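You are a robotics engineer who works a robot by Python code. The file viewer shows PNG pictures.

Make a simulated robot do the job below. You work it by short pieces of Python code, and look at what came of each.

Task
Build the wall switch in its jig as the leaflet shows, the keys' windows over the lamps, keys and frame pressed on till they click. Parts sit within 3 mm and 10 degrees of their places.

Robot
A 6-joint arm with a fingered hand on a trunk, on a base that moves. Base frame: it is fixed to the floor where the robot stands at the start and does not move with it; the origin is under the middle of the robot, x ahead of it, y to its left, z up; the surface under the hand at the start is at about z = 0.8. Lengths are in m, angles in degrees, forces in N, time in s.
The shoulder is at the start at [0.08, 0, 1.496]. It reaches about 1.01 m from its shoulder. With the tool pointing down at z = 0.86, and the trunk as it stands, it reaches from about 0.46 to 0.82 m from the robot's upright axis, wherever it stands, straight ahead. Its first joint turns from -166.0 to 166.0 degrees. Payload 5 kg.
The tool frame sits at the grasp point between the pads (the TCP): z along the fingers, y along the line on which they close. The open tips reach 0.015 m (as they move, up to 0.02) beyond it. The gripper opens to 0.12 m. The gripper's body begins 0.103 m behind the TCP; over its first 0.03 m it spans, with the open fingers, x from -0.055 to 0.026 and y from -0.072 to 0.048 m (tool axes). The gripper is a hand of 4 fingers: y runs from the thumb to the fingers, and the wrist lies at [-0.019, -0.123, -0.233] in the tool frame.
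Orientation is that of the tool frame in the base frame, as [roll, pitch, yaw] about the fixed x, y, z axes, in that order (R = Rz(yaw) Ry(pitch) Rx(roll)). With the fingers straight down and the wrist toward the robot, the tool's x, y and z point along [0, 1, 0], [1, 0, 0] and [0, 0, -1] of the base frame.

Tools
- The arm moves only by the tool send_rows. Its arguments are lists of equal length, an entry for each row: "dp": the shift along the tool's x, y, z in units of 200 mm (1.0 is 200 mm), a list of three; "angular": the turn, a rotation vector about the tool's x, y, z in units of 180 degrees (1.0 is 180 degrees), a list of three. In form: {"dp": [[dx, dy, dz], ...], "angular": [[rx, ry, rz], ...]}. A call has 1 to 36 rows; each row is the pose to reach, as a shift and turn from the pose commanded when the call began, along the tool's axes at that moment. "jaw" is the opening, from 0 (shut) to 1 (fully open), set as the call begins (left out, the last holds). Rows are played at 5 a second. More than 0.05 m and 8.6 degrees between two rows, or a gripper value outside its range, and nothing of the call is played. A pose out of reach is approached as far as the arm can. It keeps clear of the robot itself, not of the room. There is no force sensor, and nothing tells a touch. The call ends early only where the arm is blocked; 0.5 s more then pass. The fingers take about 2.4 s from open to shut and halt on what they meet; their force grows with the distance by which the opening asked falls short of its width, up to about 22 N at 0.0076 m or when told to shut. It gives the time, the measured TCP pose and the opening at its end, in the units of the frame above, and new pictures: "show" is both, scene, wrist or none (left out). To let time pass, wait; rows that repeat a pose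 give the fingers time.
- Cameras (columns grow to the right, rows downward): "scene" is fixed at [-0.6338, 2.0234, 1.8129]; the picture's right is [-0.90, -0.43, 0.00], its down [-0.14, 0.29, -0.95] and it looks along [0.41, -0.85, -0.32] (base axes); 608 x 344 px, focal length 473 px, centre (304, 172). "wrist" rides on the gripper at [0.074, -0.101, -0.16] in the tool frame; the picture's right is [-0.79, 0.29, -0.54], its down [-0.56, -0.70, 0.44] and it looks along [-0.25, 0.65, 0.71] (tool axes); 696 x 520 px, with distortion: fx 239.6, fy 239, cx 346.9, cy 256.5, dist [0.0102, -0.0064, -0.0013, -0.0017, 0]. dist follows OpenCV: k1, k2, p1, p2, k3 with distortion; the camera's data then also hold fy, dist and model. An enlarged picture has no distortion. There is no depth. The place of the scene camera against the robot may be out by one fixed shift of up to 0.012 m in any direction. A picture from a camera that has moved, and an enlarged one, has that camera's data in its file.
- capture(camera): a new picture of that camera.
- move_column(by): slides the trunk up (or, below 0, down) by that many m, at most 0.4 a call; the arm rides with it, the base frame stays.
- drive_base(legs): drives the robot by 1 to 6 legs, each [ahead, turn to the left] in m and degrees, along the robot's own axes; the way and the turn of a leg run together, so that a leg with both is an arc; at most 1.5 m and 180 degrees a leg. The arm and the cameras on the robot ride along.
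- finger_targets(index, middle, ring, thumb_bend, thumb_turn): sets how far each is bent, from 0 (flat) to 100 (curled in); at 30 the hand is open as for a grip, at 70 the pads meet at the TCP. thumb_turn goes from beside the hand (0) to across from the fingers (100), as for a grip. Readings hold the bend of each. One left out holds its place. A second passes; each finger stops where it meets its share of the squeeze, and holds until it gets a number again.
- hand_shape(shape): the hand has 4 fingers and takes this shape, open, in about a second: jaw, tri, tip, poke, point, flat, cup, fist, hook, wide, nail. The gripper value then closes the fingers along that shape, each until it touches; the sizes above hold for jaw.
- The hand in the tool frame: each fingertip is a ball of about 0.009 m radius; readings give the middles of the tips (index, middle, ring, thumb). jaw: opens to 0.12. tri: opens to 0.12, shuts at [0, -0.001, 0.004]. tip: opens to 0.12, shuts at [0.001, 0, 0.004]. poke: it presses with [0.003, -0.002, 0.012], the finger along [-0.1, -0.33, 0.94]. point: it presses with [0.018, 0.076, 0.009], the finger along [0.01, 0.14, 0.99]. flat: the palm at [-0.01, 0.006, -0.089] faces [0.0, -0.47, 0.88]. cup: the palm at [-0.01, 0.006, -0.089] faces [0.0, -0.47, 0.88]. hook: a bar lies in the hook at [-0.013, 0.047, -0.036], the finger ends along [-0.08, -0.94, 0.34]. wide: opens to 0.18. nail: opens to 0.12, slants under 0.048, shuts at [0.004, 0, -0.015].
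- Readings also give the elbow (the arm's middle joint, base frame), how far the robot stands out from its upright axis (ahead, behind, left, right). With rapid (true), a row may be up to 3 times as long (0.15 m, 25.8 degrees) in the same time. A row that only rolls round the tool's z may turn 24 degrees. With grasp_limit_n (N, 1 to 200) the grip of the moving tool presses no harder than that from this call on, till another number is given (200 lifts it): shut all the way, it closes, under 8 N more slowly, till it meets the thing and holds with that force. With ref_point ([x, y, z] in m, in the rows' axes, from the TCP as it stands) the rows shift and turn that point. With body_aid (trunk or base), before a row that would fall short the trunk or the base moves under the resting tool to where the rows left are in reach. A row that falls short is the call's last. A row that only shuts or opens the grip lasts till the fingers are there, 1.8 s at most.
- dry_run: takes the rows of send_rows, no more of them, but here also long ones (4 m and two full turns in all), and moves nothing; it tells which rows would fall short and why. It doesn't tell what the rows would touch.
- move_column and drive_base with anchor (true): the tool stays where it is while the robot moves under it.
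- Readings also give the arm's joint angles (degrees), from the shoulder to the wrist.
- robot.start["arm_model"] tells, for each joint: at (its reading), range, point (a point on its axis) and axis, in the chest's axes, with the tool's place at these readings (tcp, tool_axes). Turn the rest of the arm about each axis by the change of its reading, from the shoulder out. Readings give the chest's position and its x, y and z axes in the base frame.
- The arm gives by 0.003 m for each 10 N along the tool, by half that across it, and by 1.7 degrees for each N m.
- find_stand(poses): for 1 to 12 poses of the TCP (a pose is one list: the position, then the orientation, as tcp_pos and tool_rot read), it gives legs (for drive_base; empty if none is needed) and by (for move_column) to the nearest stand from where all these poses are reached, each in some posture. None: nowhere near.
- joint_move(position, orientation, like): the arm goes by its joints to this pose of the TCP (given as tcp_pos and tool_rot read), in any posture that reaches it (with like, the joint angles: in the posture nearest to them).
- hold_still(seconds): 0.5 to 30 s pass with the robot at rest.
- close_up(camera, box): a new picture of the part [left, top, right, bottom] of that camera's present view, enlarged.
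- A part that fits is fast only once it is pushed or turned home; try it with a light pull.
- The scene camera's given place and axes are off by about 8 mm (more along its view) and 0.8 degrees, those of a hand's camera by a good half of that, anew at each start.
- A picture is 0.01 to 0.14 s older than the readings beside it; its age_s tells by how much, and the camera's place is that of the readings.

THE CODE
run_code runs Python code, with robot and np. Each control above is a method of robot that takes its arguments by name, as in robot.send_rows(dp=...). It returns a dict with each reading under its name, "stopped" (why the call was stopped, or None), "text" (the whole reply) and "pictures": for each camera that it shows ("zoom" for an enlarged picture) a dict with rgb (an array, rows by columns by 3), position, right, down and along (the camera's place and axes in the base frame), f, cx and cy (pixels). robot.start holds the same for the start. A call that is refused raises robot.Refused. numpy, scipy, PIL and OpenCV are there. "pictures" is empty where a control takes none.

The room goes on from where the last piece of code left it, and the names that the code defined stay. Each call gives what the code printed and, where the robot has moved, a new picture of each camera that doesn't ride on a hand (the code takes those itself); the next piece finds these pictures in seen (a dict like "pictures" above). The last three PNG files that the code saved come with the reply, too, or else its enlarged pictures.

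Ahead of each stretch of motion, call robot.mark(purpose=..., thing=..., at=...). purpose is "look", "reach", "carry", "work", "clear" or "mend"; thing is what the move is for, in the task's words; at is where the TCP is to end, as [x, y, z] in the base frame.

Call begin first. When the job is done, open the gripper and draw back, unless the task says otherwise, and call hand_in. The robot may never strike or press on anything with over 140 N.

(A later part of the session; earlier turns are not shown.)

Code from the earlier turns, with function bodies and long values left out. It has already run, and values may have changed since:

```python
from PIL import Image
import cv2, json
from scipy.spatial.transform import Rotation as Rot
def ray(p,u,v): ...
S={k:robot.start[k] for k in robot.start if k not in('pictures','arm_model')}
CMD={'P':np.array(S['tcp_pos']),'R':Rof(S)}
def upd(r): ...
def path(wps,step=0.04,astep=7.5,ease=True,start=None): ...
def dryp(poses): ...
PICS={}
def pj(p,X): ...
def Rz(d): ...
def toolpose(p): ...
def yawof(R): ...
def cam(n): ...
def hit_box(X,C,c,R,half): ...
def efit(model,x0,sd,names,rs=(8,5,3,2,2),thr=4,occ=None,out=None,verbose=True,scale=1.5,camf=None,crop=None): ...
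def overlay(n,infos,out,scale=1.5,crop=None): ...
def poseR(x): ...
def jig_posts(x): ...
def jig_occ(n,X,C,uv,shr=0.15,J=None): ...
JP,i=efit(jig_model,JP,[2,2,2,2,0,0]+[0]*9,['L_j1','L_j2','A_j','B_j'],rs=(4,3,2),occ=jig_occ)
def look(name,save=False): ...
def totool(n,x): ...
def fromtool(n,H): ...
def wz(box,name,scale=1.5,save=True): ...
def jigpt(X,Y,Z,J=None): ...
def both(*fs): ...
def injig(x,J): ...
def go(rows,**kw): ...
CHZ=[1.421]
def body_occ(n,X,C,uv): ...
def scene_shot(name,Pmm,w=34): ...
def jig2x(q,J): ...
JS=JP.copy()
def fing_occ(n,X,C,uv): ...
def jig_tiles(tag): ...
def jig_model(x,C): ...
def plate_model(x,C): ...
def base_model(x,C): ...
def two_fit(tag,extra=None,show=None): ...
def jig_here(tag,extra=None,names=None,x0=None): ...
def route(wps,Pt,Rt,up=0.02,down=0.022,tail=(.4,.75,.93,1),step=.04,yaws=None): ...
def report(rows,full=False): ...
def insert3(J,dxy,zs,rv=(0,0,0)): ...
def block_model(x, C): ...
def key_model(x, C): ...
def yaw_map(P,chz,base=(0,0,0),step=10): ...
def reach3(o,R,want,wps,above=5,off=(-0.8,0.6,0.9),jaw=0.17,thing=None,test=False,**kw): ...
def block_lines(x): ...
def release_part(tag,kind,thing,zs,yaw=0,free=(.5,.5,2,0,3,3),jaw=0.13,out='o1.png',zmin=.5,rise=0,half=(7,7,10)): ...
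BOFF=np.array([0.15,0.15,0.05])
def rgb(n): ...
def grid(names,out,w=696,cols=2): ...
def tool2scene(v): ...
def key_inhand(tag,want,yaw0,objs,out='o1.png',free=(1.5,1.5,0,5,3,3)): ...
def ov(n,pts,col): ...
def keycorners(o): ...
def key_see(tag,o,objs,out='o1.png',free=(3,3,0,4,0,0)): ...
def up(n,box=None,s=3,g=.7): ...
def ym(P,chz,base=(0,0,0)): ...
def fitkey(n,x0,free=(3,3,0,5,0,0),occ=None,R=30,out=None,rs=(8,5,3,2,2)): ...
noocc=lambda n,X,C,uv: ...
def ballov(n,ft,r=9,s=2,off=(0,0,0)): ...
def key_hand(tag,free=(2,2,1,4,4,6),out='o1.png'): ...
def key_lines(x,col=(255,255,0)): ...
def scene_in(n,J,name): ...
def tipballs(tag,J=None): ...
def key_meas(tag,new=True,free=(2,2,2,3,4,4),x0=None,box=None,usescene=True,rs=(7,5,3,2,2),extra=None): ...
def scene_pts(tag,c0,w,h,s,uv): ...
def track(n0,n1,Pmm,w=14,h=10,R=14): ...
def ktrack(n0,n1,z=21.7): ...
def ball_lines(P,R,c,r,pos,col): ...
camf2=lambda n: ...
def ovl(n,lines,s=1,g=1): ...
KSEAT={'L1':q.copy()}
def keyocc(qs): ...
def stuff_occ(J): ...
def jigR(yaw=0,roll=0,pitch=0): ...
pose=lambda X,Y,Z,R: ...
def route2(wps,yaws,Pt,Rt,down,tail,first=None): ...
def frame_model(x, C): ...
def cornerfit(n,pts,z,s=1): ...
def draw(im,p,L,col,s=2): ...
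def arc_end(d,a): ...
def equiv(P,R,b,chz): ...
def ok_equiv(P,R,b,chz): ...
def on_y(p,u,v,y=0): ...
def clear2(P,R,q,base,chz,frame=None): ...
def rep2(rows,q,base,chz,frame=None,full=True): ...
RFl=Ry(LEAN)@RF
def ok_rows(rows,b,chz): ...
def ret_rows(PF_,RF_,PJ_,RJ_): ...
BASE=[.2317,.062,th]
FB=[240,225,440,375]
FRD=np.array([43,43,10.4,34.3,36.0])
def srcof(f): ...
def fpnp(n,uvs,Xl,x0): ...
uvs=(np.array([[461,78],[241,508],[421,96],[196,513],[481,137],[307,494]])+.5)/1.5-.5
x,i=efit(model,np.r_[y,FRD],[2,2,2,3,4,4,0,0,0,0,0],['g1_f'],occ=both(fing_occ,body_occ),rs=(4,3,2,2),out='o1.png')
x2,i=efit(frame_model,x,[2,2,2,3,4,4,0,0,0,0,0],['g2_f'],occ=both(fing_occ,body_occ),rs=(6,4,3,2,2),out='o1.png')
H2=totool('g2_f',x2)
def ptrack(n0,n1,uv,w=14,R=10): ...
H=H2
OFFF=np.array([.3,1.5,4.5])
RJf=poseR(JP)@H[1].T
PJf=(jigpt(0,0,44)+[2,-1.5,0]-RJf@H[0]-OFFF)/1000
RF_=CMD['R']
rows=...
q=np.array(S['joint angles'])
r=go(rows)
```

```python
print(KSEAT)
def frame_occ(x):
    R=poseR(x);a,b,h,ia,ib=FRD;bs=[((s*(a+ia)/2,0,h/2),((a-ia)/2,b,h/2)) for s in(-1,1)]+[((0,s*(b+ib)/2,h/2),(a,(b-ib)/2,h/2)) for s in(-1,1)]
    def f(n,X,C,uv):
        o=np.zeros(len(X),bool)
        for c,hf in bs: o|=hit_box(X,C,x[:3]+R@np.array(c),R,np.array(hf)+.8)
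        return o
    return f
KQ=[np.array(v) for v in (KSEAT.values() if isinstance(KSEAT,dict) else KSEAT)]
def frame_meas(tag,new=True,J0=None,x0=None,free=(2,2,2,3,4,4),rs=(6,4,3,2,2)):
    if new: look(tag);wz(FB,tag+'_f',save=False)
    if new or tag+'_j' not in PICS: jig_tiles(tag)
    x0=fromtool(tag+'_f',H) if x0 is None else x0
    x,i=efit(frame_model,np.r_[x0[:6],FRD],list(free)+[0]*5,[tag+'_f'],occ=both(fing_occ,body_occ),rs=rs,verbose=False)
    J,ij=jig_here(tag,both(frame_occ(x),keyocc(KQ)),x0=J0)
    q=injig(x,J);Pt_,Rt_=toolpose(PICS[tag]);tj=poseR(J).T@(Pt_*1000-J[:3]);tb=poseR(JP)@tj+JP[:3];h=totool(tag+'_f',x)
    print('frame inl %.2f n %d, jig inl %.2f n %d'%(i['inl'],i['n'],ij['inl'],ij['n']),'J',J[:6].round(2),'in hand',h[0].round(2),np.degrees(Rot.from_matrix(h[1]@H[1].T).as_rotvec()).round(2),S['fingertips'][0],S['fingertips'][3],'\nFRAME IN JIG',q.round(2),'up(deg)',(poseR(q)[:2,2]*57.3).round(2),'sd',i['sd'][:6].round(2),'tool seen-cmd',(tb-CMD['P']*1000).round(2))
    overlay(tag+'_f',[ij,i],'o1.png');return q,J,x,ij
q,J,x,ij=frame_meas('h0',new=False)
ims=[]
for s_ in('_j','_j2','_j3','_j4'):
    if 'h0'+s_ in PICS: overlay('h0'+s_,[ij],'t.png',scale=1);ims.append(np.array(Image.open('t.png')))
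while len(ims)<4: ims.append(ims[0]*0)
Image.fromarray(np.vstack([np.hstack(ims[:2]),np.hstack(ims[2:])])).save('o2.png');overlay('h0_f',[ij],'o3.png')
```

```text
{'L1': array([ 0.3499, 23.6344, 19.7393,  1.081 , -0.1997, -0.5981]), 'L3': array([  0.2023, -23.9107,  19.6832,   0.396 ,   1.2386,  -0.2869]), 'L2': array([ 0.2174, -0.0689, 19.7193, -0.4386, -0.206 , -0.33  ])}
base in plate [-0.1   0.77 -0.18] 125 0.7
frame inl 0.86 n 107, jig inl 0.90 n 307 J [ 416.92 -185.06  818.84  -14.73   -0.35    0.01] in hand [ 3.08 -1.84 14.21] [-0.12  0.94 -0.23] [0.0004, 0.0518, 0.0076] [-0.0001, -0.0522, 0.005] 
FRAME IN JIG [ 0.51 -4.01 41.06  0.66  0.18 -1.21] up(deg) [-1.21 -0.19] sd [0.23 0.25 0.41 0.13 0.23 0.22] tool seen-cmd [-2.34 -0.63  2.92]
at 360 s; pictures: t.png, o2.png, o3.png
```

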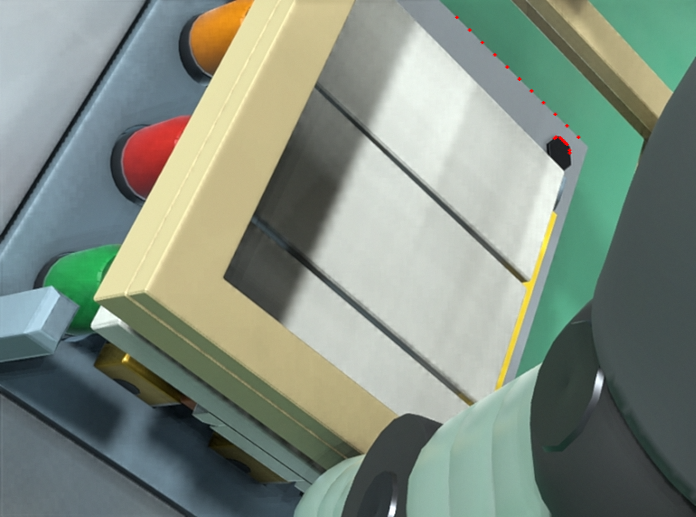

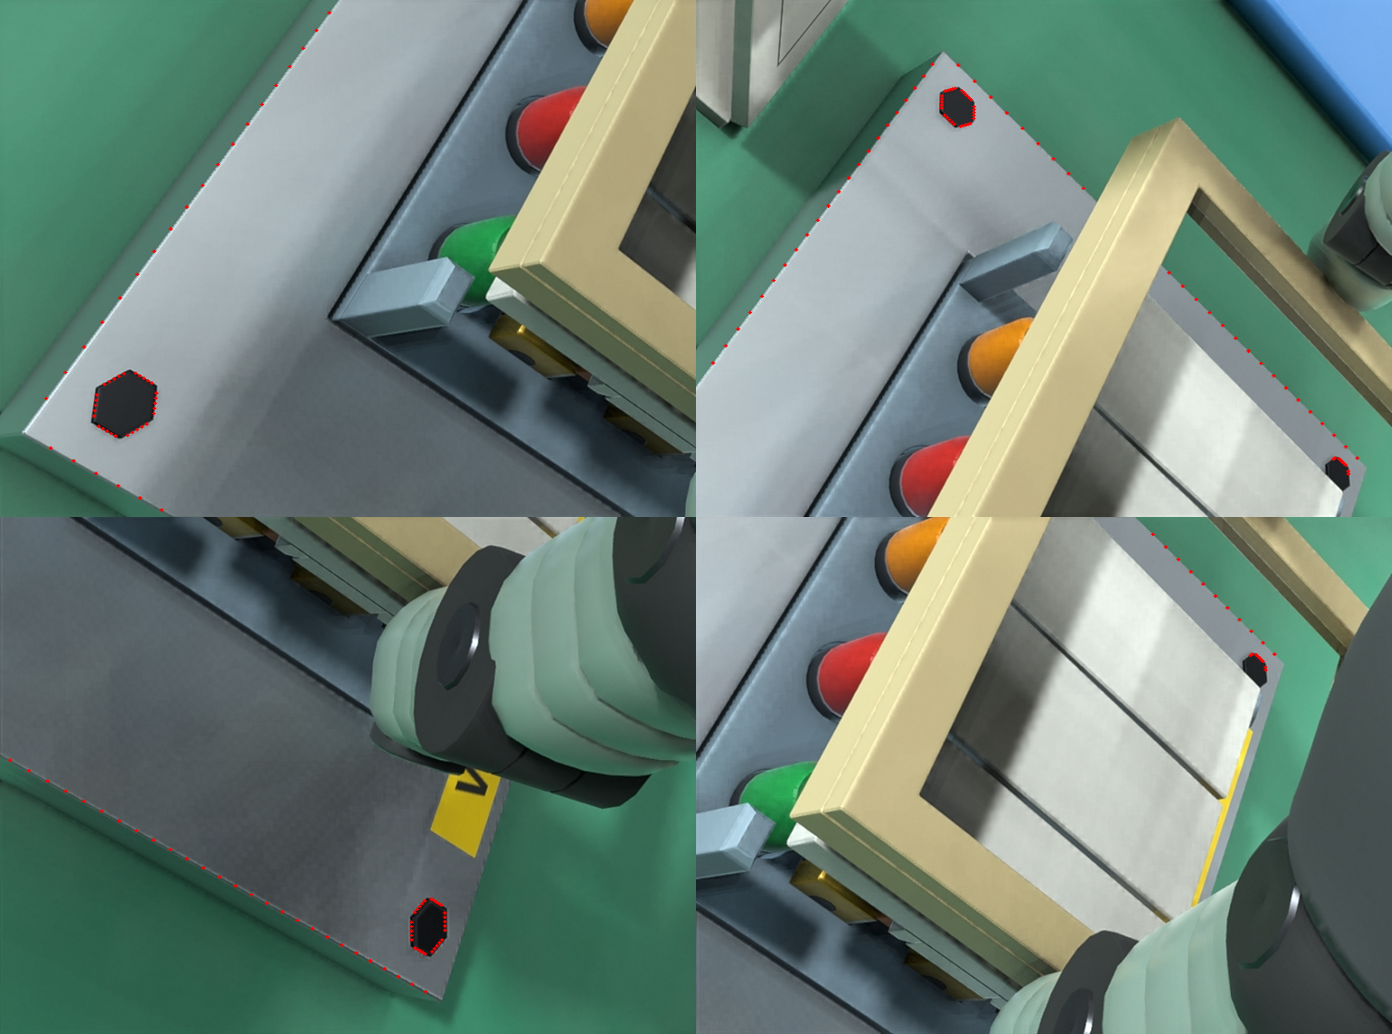

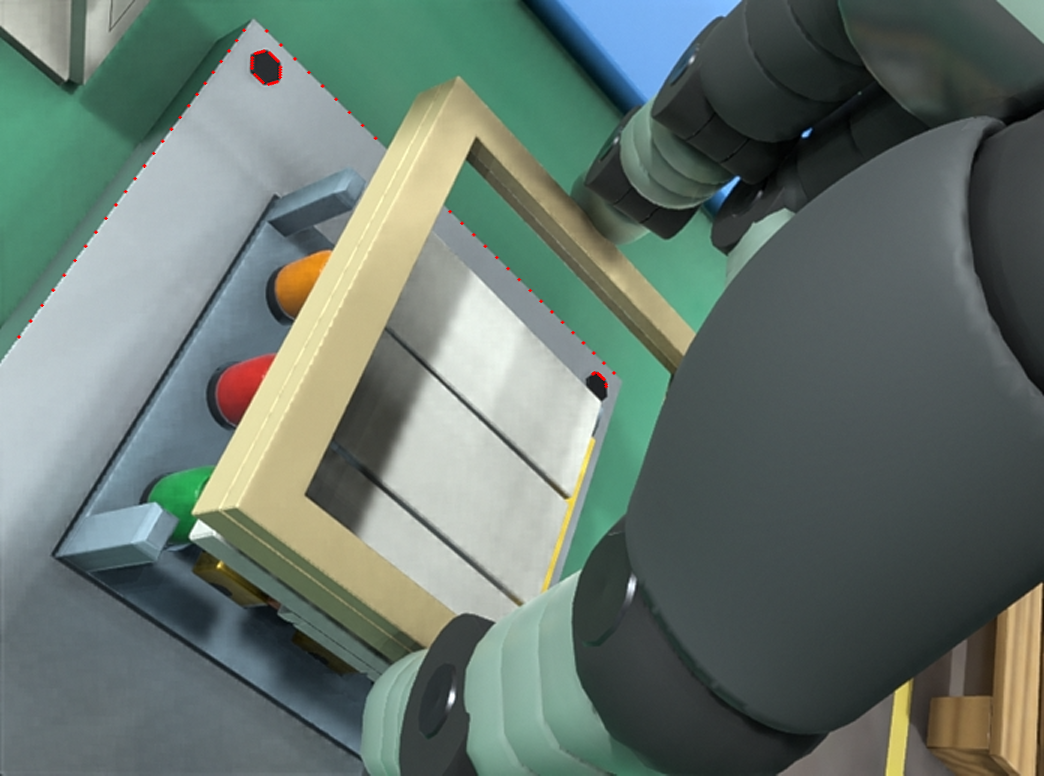

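```python
for uv in uvs: print(ptrack('g2_f','h0_f',uv,w=8),end=' ')
FT=[[300,230,390,297.5],[265,285,355,352.5]]
def frame_tiles(tag):
    return [wz(b_,tag+'_t%d'%k,save=False) and tag+'_t%d'%k for k,b_ in enumerate(FT)]
ns=frame_tiles('h0')
x3,i3=efit(frame_model,x,[2,2,2,3,4,4,0,0,0,0,0],ns+['h0_f'],occ=both(fing_occ,body_occ),rs=(8,5,3,2,2))
print(injig(x3,J).round(2),totool('h0_f',x3)[0].round(2))
overlay(ns[0],[i3],'o1.png');overlay(ns[1],[i3],'o2.png');overlay('h0_f',[i3],'o3.png')
```

```text
[-0.33 -0.17  0.88] [-1.    0.    0.94] [-7.67 10.    0.92] [-0.5  -1.33  0.77] [-1.67  0.17  0.97] [-1.33 -0.33  0.99] fit [ 416.17 -189.04  859.53  -14.01   -0.41   -1.28   43.     43.     10.4    34.3    36.  ] n 216/216 inl 0.89 med 0.26 sd [0.11 0.12 0.2  0.07 0.11 0.1  0.   0.   0.   0.   0.  ]
[ 0.28 -4.28 40.67  0.72 -0.06 -1.29] [ 2.96 -1.58 14.65]
at 360 s; pictures: o1.png, o2.png, o3.png
```

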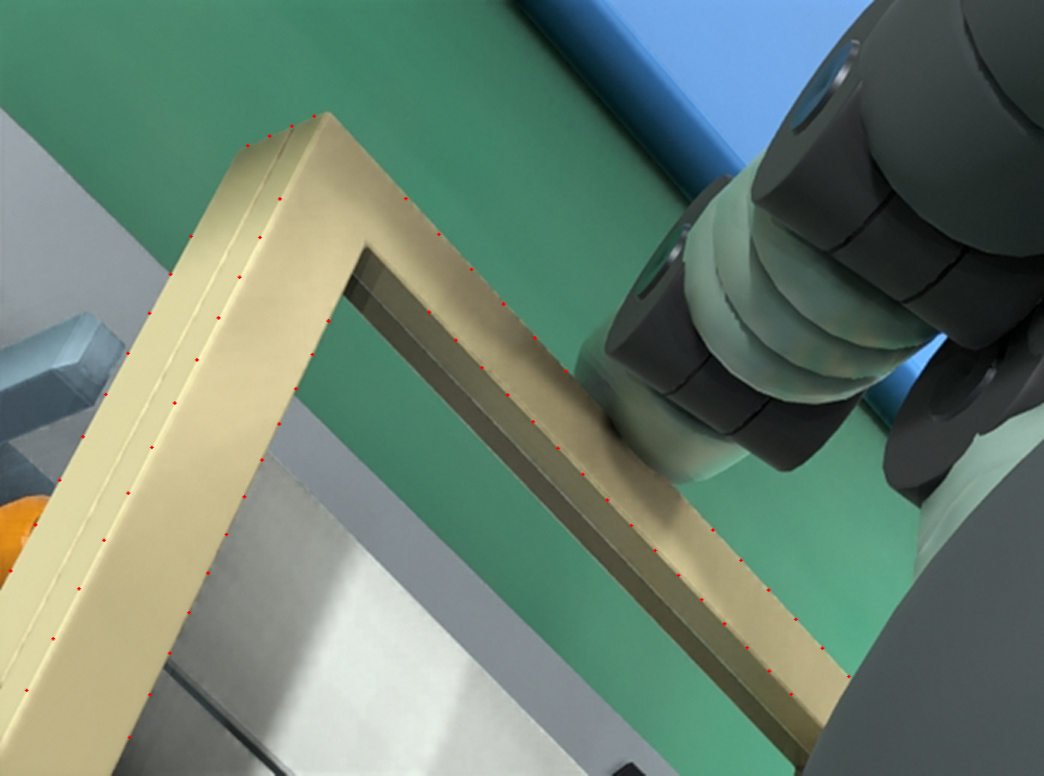

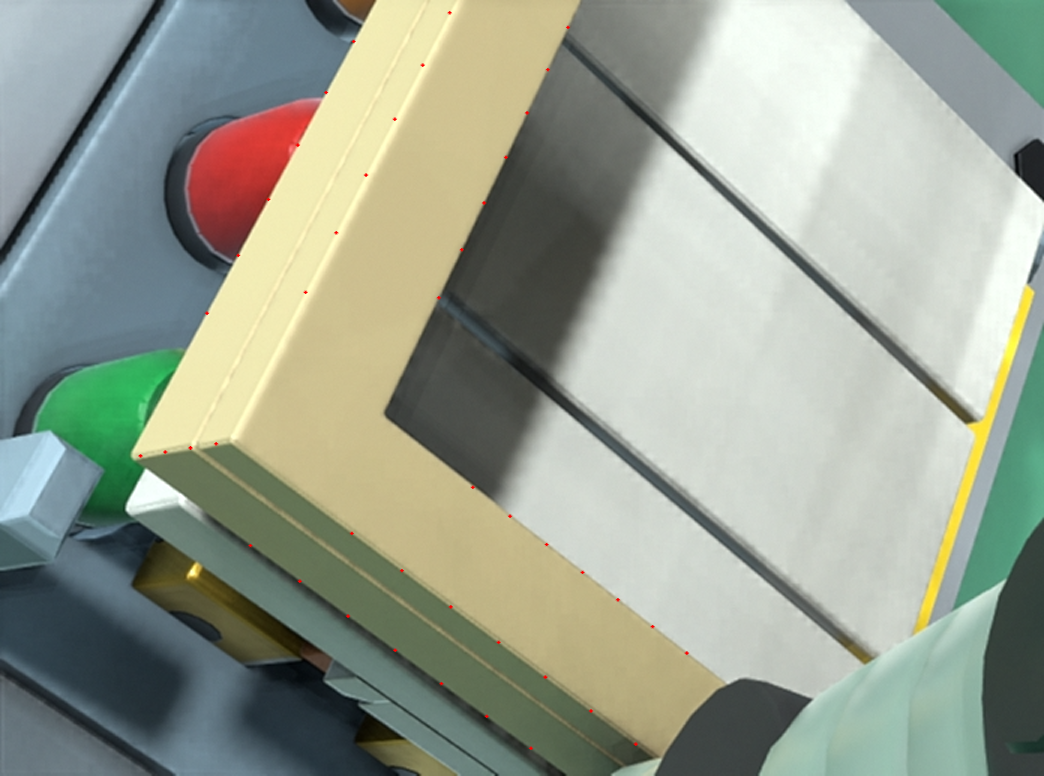

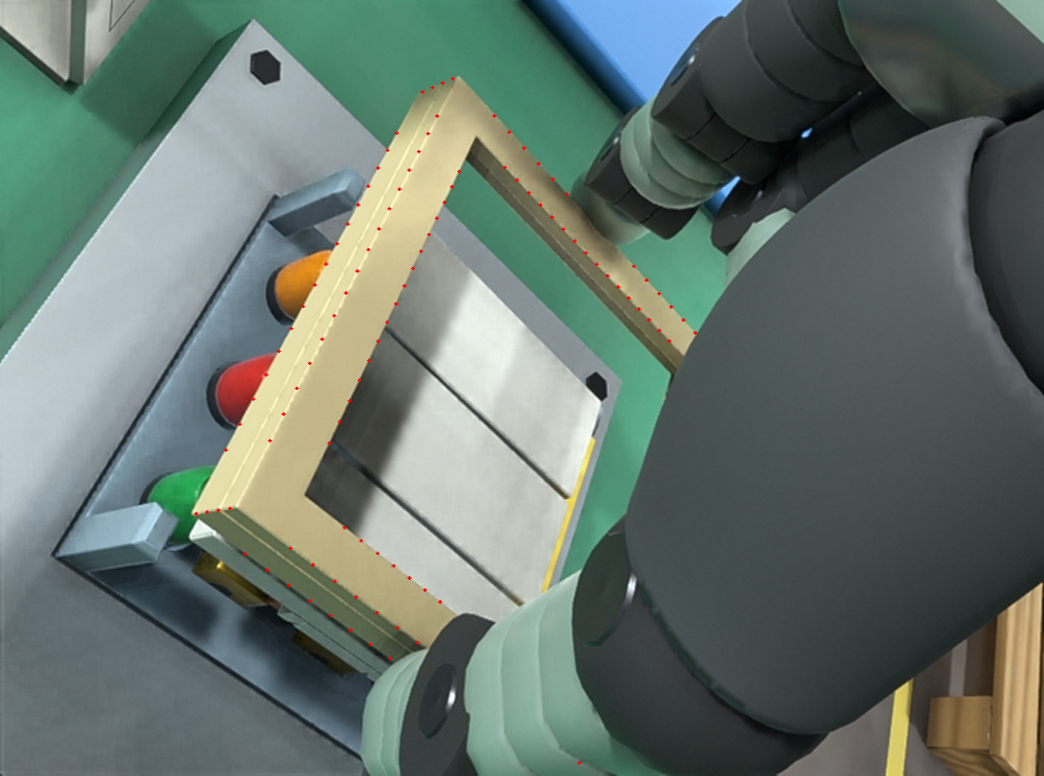

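```python
def onplane(n,uv,x,axis,val):
    c=camf2(n);C=c['position']*1000;d=ray(c,*uv);R=poseR(x);cl=R.T@(C-x[:3]);dl=R.T@d;t=(val-cl[axis])/dl[axis];return cl+t*dl
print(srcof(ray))
Image.fromarray(up('h0_t0',box=[200,130,420,330],s=5,g=.6)).save('o1.png')
for uv in [(345,298),(600,565),(770,745)]:
    u=(np.array(uv)+.5)/1.5-.5;print('bottom inner',onplane('h0_t0',u,x3,2,0).round(2))
for uv in [(360,281),(600,530),(780,722)]:
    u=(np.array(uv)+.5)/1.5-.5;print('plate under',onplane('h0_t0',u,x3,1,-36).round(2))
```

```text
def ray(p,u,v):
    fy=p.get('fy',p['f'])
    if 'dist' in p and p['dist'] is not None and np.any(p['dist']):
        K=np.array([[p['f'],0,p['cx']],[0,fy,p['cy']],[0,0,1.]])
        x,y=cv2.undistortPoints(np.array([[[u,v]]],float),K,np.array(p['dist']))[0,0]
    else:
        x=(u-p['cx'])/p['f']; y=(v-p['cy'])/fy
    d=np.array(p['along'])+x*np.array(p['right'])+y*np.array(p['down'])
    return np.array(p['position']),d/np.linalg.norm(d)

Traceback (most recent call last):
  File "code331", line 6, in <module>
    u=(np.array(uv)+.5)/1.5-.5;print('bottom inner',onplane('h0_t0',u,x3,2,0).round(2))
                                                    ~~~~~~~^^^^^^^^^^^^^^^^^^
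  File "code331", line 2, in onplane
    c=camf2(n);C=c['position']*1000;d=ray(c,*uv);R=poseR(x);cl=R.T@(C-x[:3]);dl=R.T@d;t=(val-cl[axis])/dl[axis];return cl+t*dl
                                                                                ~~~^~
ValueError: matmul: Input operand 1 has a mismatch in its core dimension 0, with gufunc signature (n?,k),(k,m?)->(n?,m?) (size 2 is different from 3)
at 360 s; pictures: o1.png
```

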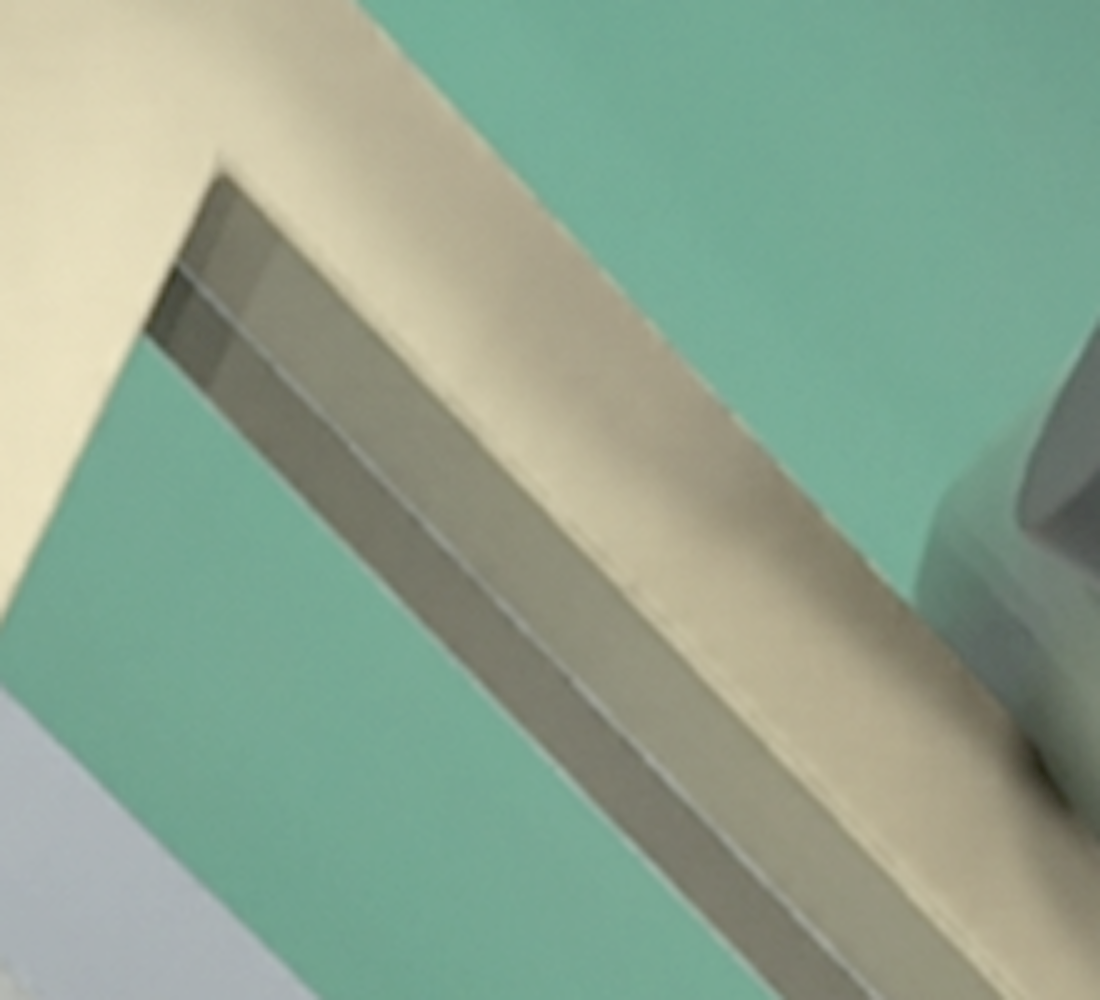

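```python
def onplane(n,uv,x,axis,val):
    c=camf2(n);C,d=ray(c,*uv);C=C*1000;R=poseR(x);cl=R.T@(C-x[:3]);dl=R.T@d;t=(val-cl[axis])/dl[axis];return cl+t*dl
cv=lambda uv:(np.array(uv)+.5)/5-.5+[200,130]
for uv in [(145,330),(450,645),(780,995)]: print('bottom inner',onplane('h0_t0',cv(uv),x3,2,0).round(2))
for uv in [(180,262),(550,655),(878,998)]: print('plate under',onplane('h0_t0',cv(uv),x3,1,-36).round(2))
for uv in [(222,172),(600,565),(1010,995)]: print('plate top',onplane('h0_t0',cv(uv),x3,2,10.4).round(2))
for uv in [(360,2),(700,375),(915,600)]: print('outer top',onplane('h0_t0',cv(uv),x3,2,10.4).round(2))
# seam on the outside
for uv in [(198,443),(400,590),(600,728)]: print('seam',onplane('h0_t1',(np.array(uv)+.5)/1.5-.5,x3,1,43).round(2))
```

```text
bottom inner [ 27.87 -40.36   0.  ]
bottom inner [ 15.48 -40.39   0.  ]
bottom inner [  1.28 -40.19   0.  ]
plate under [ 32.1  -36.     7.17]
plate under [ 17.35 -36.     7.01]
plate under [  3.69 -36.     7.  ]
plate top [ 34.06 -35.97  10.4 ]
plate top [ 19.39 -36.11  10.4 ]
plate top [  2.39 -36.18  10.4 ]
outer top [ 32.59 -43.45  10.4 ]
outer top [ 18.82 -43.31  10.4 ]
outer top [  9.85 -43.49  10.4 ]
seam [43.28 43.    7.7 ]
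seam [26.22 43.    7.92]
seam [ 8.66 43.    9.1 ]
at 360 s; pictures: none, as the robot has not moved
```

```python
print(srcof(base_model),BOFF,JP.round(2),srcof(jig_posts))
def post_tiles(tag,J,w=56):
    c=cam(tag);ns=[]
    for k,(sx,sy) in enumerate(((1,1),(1,-1))):
        u=pj(c,jigpt(sx*38,sy*36.5,13,J)/1000)[0];wz([u[0]-w/2,u[1]-w*.375,u[0]+w/2,u[1]+w*.375],tag+'_p%d'%k,save=False);ns.append(tag+'_p%d'%k)
    return ns
pn=post_tiles('h0',J)
oc=both(jig_occ,fing_occ,body_occ,frame_occ(x3),keyocc(KQ))
Jb,ib=efit(base_model,J,[1,1,0,.5,0,0]+[0]*9,pn+['h0_j','h0_j2','h0_j3'],rs=(10,6,4,2,2),occ=oc)
print(injig(Jb,J).round(2),injig(x3,Jb).round(2))
overlay(pn[0],[ib],'o1.png');overlay(pn[1],[ib],'o2.png');overlay('h0_j',[ib],'o3.png')
```

```text
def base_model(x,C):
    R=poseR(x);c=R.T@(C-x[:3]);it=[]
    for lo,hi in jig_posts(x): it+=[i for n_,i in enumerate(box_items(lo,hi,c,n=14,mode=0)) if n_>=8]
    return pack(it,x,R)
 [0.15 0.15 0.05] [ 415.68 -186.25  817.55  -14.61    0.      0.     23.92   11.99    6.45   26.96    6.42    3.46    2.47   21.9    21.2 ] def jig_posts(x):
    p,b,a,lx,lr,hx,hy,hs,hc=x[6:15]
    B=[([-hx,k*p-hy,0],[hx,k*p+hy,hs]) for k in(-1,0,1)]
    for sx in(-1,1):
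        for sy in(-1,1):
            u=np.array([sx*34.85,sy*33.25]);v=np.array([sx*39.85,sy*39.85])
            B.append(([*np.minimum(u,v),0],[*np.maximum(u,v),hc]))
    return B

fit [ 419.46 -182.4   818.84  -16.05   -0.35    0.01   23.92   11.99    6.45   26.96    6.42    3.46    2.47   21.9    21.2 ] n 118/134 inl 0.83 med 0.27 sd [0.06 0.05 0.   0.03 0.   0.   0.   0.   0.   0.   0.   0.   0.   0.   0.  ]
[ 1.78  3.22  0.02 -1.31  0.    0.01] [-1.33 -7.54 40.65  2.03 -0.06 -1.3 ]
at 360 s; pictures: o1.png, o2.png, o3.png
```

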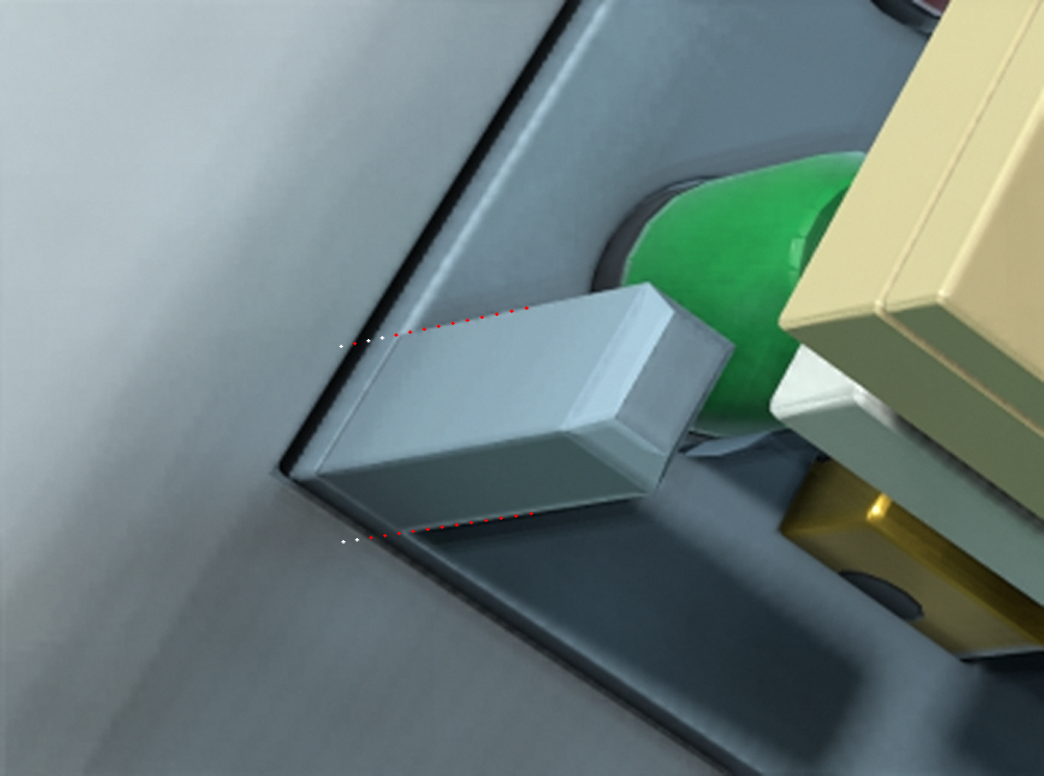

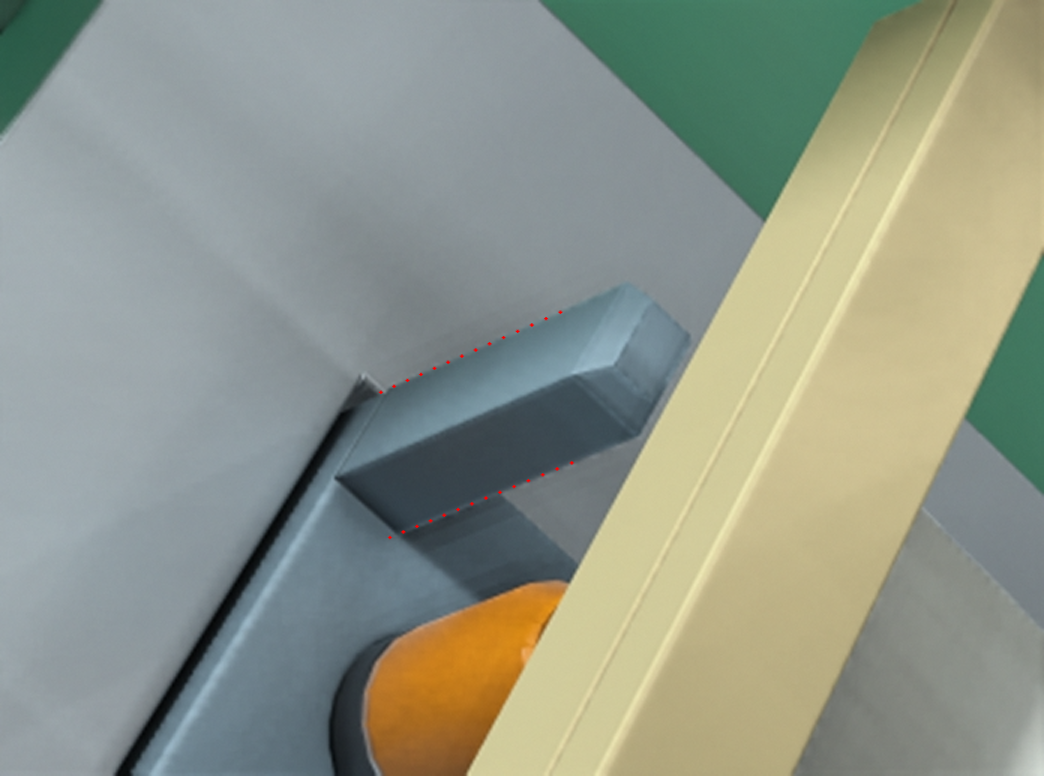

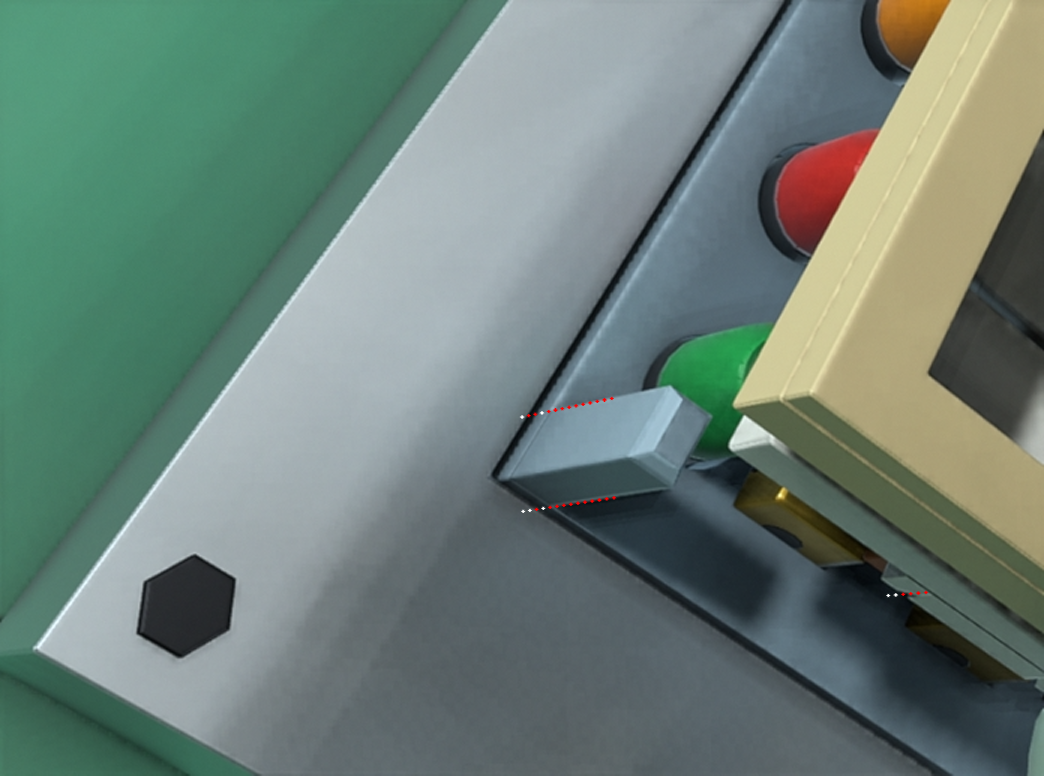

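```python
cv=lambda uv:(np.array(uv)+.5)/1.5-.5
for n,uv,z in [('h0_p0',(318,472),0),('h0_p0',(398,335),0),('h0_p0',(406,533),0),('h0_p0',(563,429),21.2),('h0_p0',(649,283),21.2),('h0_p0',(648,493),21.2),('h0_p0',(617,417),23.2),('h0_p0',(679,307),23.2),('h0_p0',(733,346),23.2),('h0_p0',(668,457),23.2),
  ('h0_p1',(337,477),0),('h0_p1',(381,393),0),('h0_p1',(399,535),0),('h0_p1',(575,376),21.2),('h0_p1',(627,284),21.2),('h0_p1',(637,437),21.2),('h0_p0',(275,470),-2),('h0_p1',(362,374),-2)]:
    print(n,uv,onplane(n,cv(uv),J,2,z).round(2))
for n,uv,z in [('h0_t1',(975,428),27.5),('h0_t1',(1040,205),27.5),('h0_t1',(865,660),27.5),('h0_t1',(152,497),31.2),('h0_t1',(180,497),31.2)]: print(n,uv,onplane(n,cv(uv),J,2,z).round(2))
Image.fromarray(ovl('h0_f',sum([key_lines(jig2x(k,J)) for k in KQ],[]),s=2)).save('o1.png')
```

```text
h0_p0 (318, 472) [39.2  39.65  0.  ]
h0_p0 (398, 335) [39.37 32.87  0.  ]
h0_p0 (406, 533) [34.13 39.72  0.  ]
h0_p0 (563, 429) [39.26 39.65 21.2 ]
h0_p0 (649, 283) [39.2  32.71 21.2 ]
h0_p0 (648, 493) [34.5  39.81 21.2 ]
h0_p0 (617, 417) [38.31 38.73 23.2 ]
h0_p0 (679, 307) [38.35 33.58 23.2 ]
h0_p0 (733, 346) [35.3  33.58 23.2 ]
h0_p0 (668, 457) [35.42 38.87 23.2 ]
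h0_p1 (337, 477) [ 39.26 -33.22   0.  ]
h0_p1 (381, 393) [ 39.65 -39.35   0.  ]
h0_p1 (399, 535) [ 34.38 -33.1    0.  ]
h0_p1 (575, 376) [ 39.21 -33.18  21.2 ]
h0_p1 (627, 284) [ 39.27 -39.99  21.2 ]
h0_p1 (637, 437) [ 34.44 -33.04  21.2 ]
h0_p0 (275, 470) [40.19 39.95 -2.  ]
h0_p1 (362, 374) [ 40.43 -40.87  -2.  ]
h0_t1 (975, 428) [-34.11 -12.5   27.5 ]
h0_t1 (1040, 205) [-33.14 -35.76  27.5 ]
h0_t1 (865, 660) [-30.61  11.43  27.5 ]
h0_t1 (152, 497) [35.02 36.24 31.2 ]
h0_t1 (180, 497) [33.23 35.17 31.2 ]
at 360 s; pictures: o1.png
```

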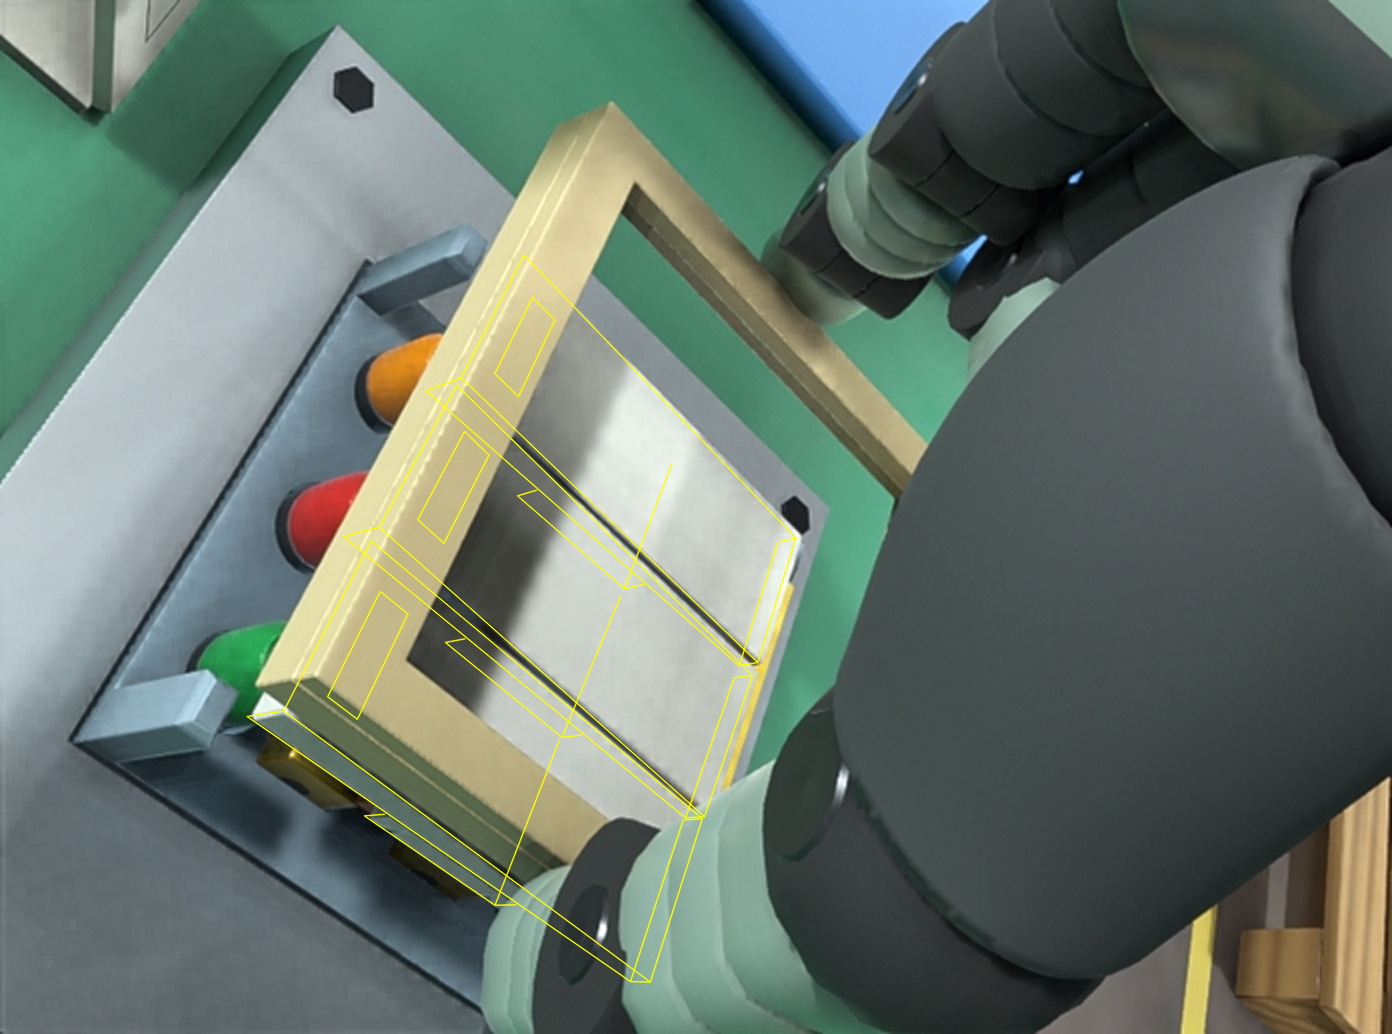

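```python
Hg=H;H=(np.array([2.8,-1.9,13.8]),totool('h0_f',x)[1]);J_h0=J.copy()
robot.mark(purpose='carry',thing='frame',at=[float(v) for v in CMD['P']+[0,0.004,-0.025]])
r=insert3(J,(-.9,3.9),[3,8,12,14],rv=(-.1,1.1,-.55))
q,J,x,ij=frame_meas('h1',J0=J_h0);ns=frame_tiles('h1');pn=post_tiles('h1',J)
x3,i3=efit(frame_model,x,[2,2,2,3,4,4,0,0,0,0,0],ns+['h1_f'],occ=both(fing_occ,body_occ),rs=(6,4,3,2,2));print(injig(x3,J).round(2),totool('h1_f',x3)[0].round(2))
overlay('h1_f',[i3],'o1.png');Image.fromarray(up(pn[0],s=1.5,g=.8)).save('o2.png');Image.fromarray(up(pn[1],s=1.5,g=.8)).save('o3.png')
```

```text
actual [ 0.4176 -0.1878  0.8598] yaw -104.14 tilt [-15.93   3.25] | off cmd mm [-0.54 -0.09  3.59] [-0.27 -0.15  0.44] gap 0.1016
base in plate [-0.09  0.74 -0.16] 102 0.68
frame inl 0.90 n 107, jig inl 0.87 n 234 J [ 417.13 -185.72  818.43  -14.56   -0.2    -0.13] in hand [ 2.82 -1.92 14.01] [ 0.35  0.03 -0.44] [0.0004, 0.0518, 0.0076] [-0.0003, -0.0517, 0.0042] 
FRAME IN JIG [-0.2  -0.22 27.08  0.41  0.29  0.04] up(deg) [ 0.05 -0.29] sd [0.23 0.24 0.39 0.12 0.22 0.21] tool seen-cmd [-1.93 -0.77  2.7 ]
fit [ 416.6  -185.96  845.18  -14.09   -0.1    -0.19   43.     43.     10.4    34.3    36.  ] n 215/217 inl 0.92 med 0.27 sd [0.11 0.12 0.19 0.06 0.11 0.1  0.   0.   0.   0.   0.  ]
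[-0.39 -0.46 26.75  0.47  0.1  -0.06] [ 2.73 -1.69 14.39]
at 361 s; pictures: scene, o1.png, o2.png, o3.png
```

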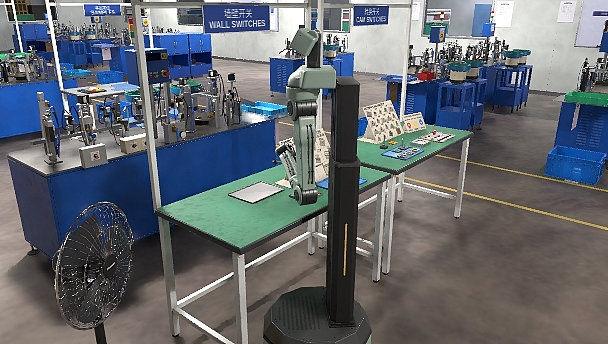

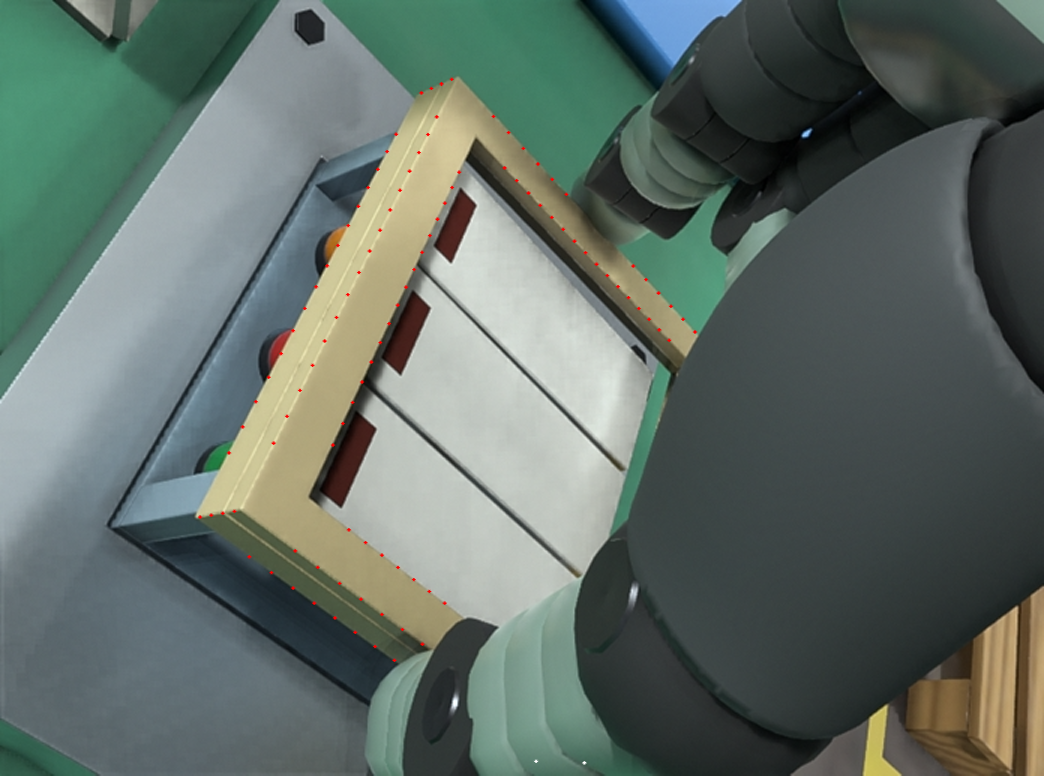

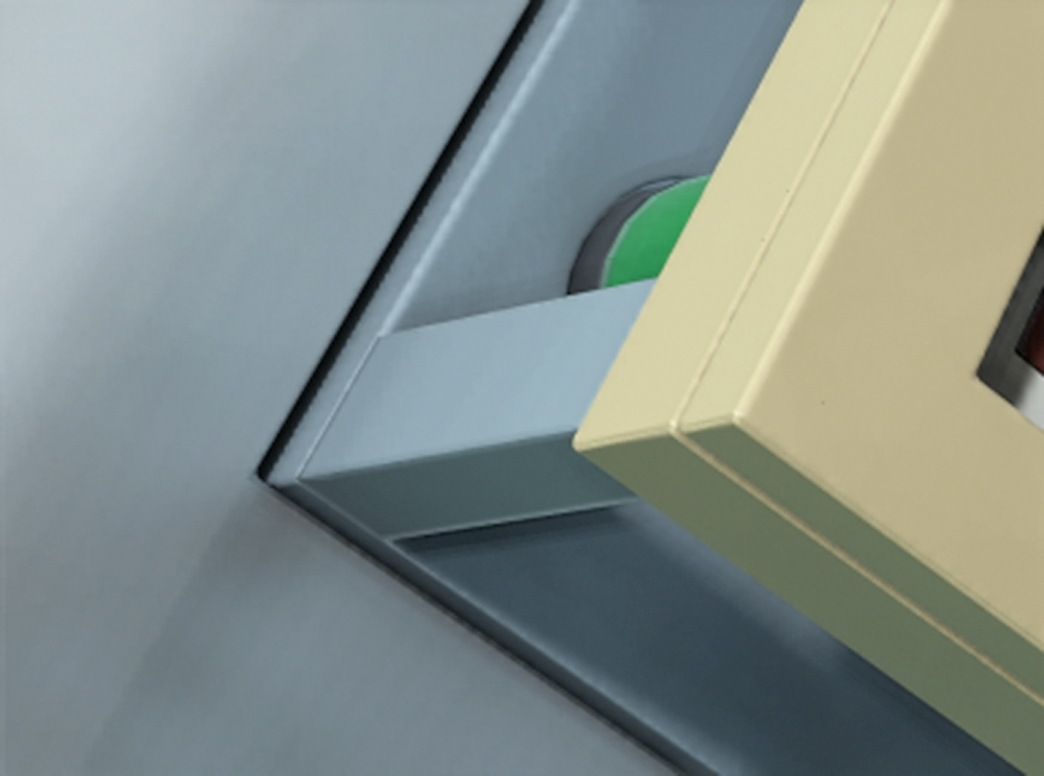

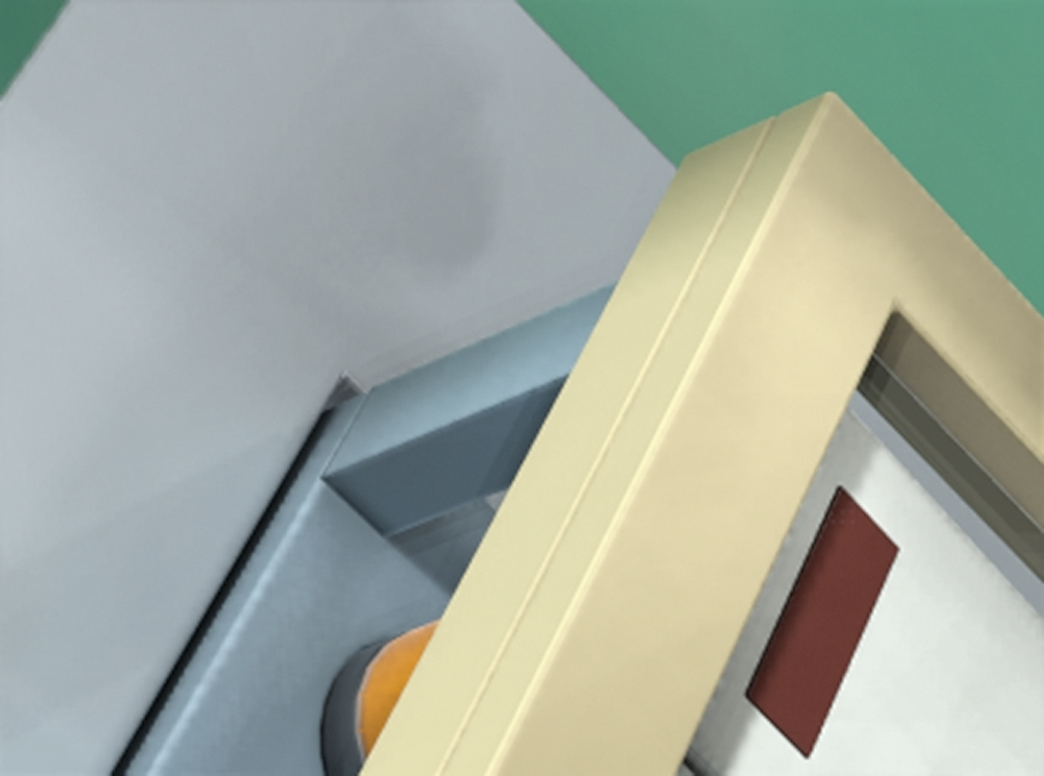

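```python
for n,uv,z in [('h1_p0',(300,477),0),('h1_p0',(383,336),0),('h1_p0',(393,541),0),('h1_p1',(323,477),0),('h1_p1',(367,391),0),('h1_p1',(387,537),0)]:
    print(n,uv,onplane(n,cv(uv),J,2,z).round(2))
H=totool('h1_f',x);J_h1=J.copy()
r=insert3(J,(-.15,.15),[1.5,3.5,5.5,7.5],rv=(-.1,0,-.35))
q,J,x,ij=frame_meas('h2',J0=J_h1)
Image.fromarray(up('h2_f',s=2,g=.8)).save('o2.png')
```

```text
h1_p0 (300, 477) [39.21 39.63  0.  ]
h1_p0 (383, 336) [39.14 32.7   0.  ]
h1_p0 (393, 541) [33.96 39.61  0.  ]
h1_p1 (323, 477) [ 39.24 -33.16   0.  ]
h1_p1 (367, 391) [ 39.52 -39.46   0.  ]
h1_p1 (387, 537) [ 34.25 -33.19   0.  ]
actual [ 0.4166 -0.1871  0.8521] yaw -104.67 tilt [-16.     3.45] | off cmd mm [-1.52  0.44  3.47] [-0.12 -0.08  0.26] gap 0.1004
base in plate [-0.1   0.57 -0.35] 51 0.75
frame inl 0.82 n 107, jig inl 0.89 n 223 J [ 415.89 -185.37  818.57  -14.71   -0.18   -0.11] in hand [ 3.51 -2.5  13.45] [0.38 1.68 0.1 ] [0.0004, 0.0518, 0.0076] [-0.0003, -0.0517, 0.0042] 
FRAME IN JIG [ 0.64  0.78 19.66 -0.16  0.64 -1.55] up(deg) [-1.55 -0.64] sd [0.28 0.27 0.44 0.14 0.24 0.22] tool seen-cmd [-1.69 -0.56  2.44]
at 362 s; pictures: scene, o1.png, o2.png
```

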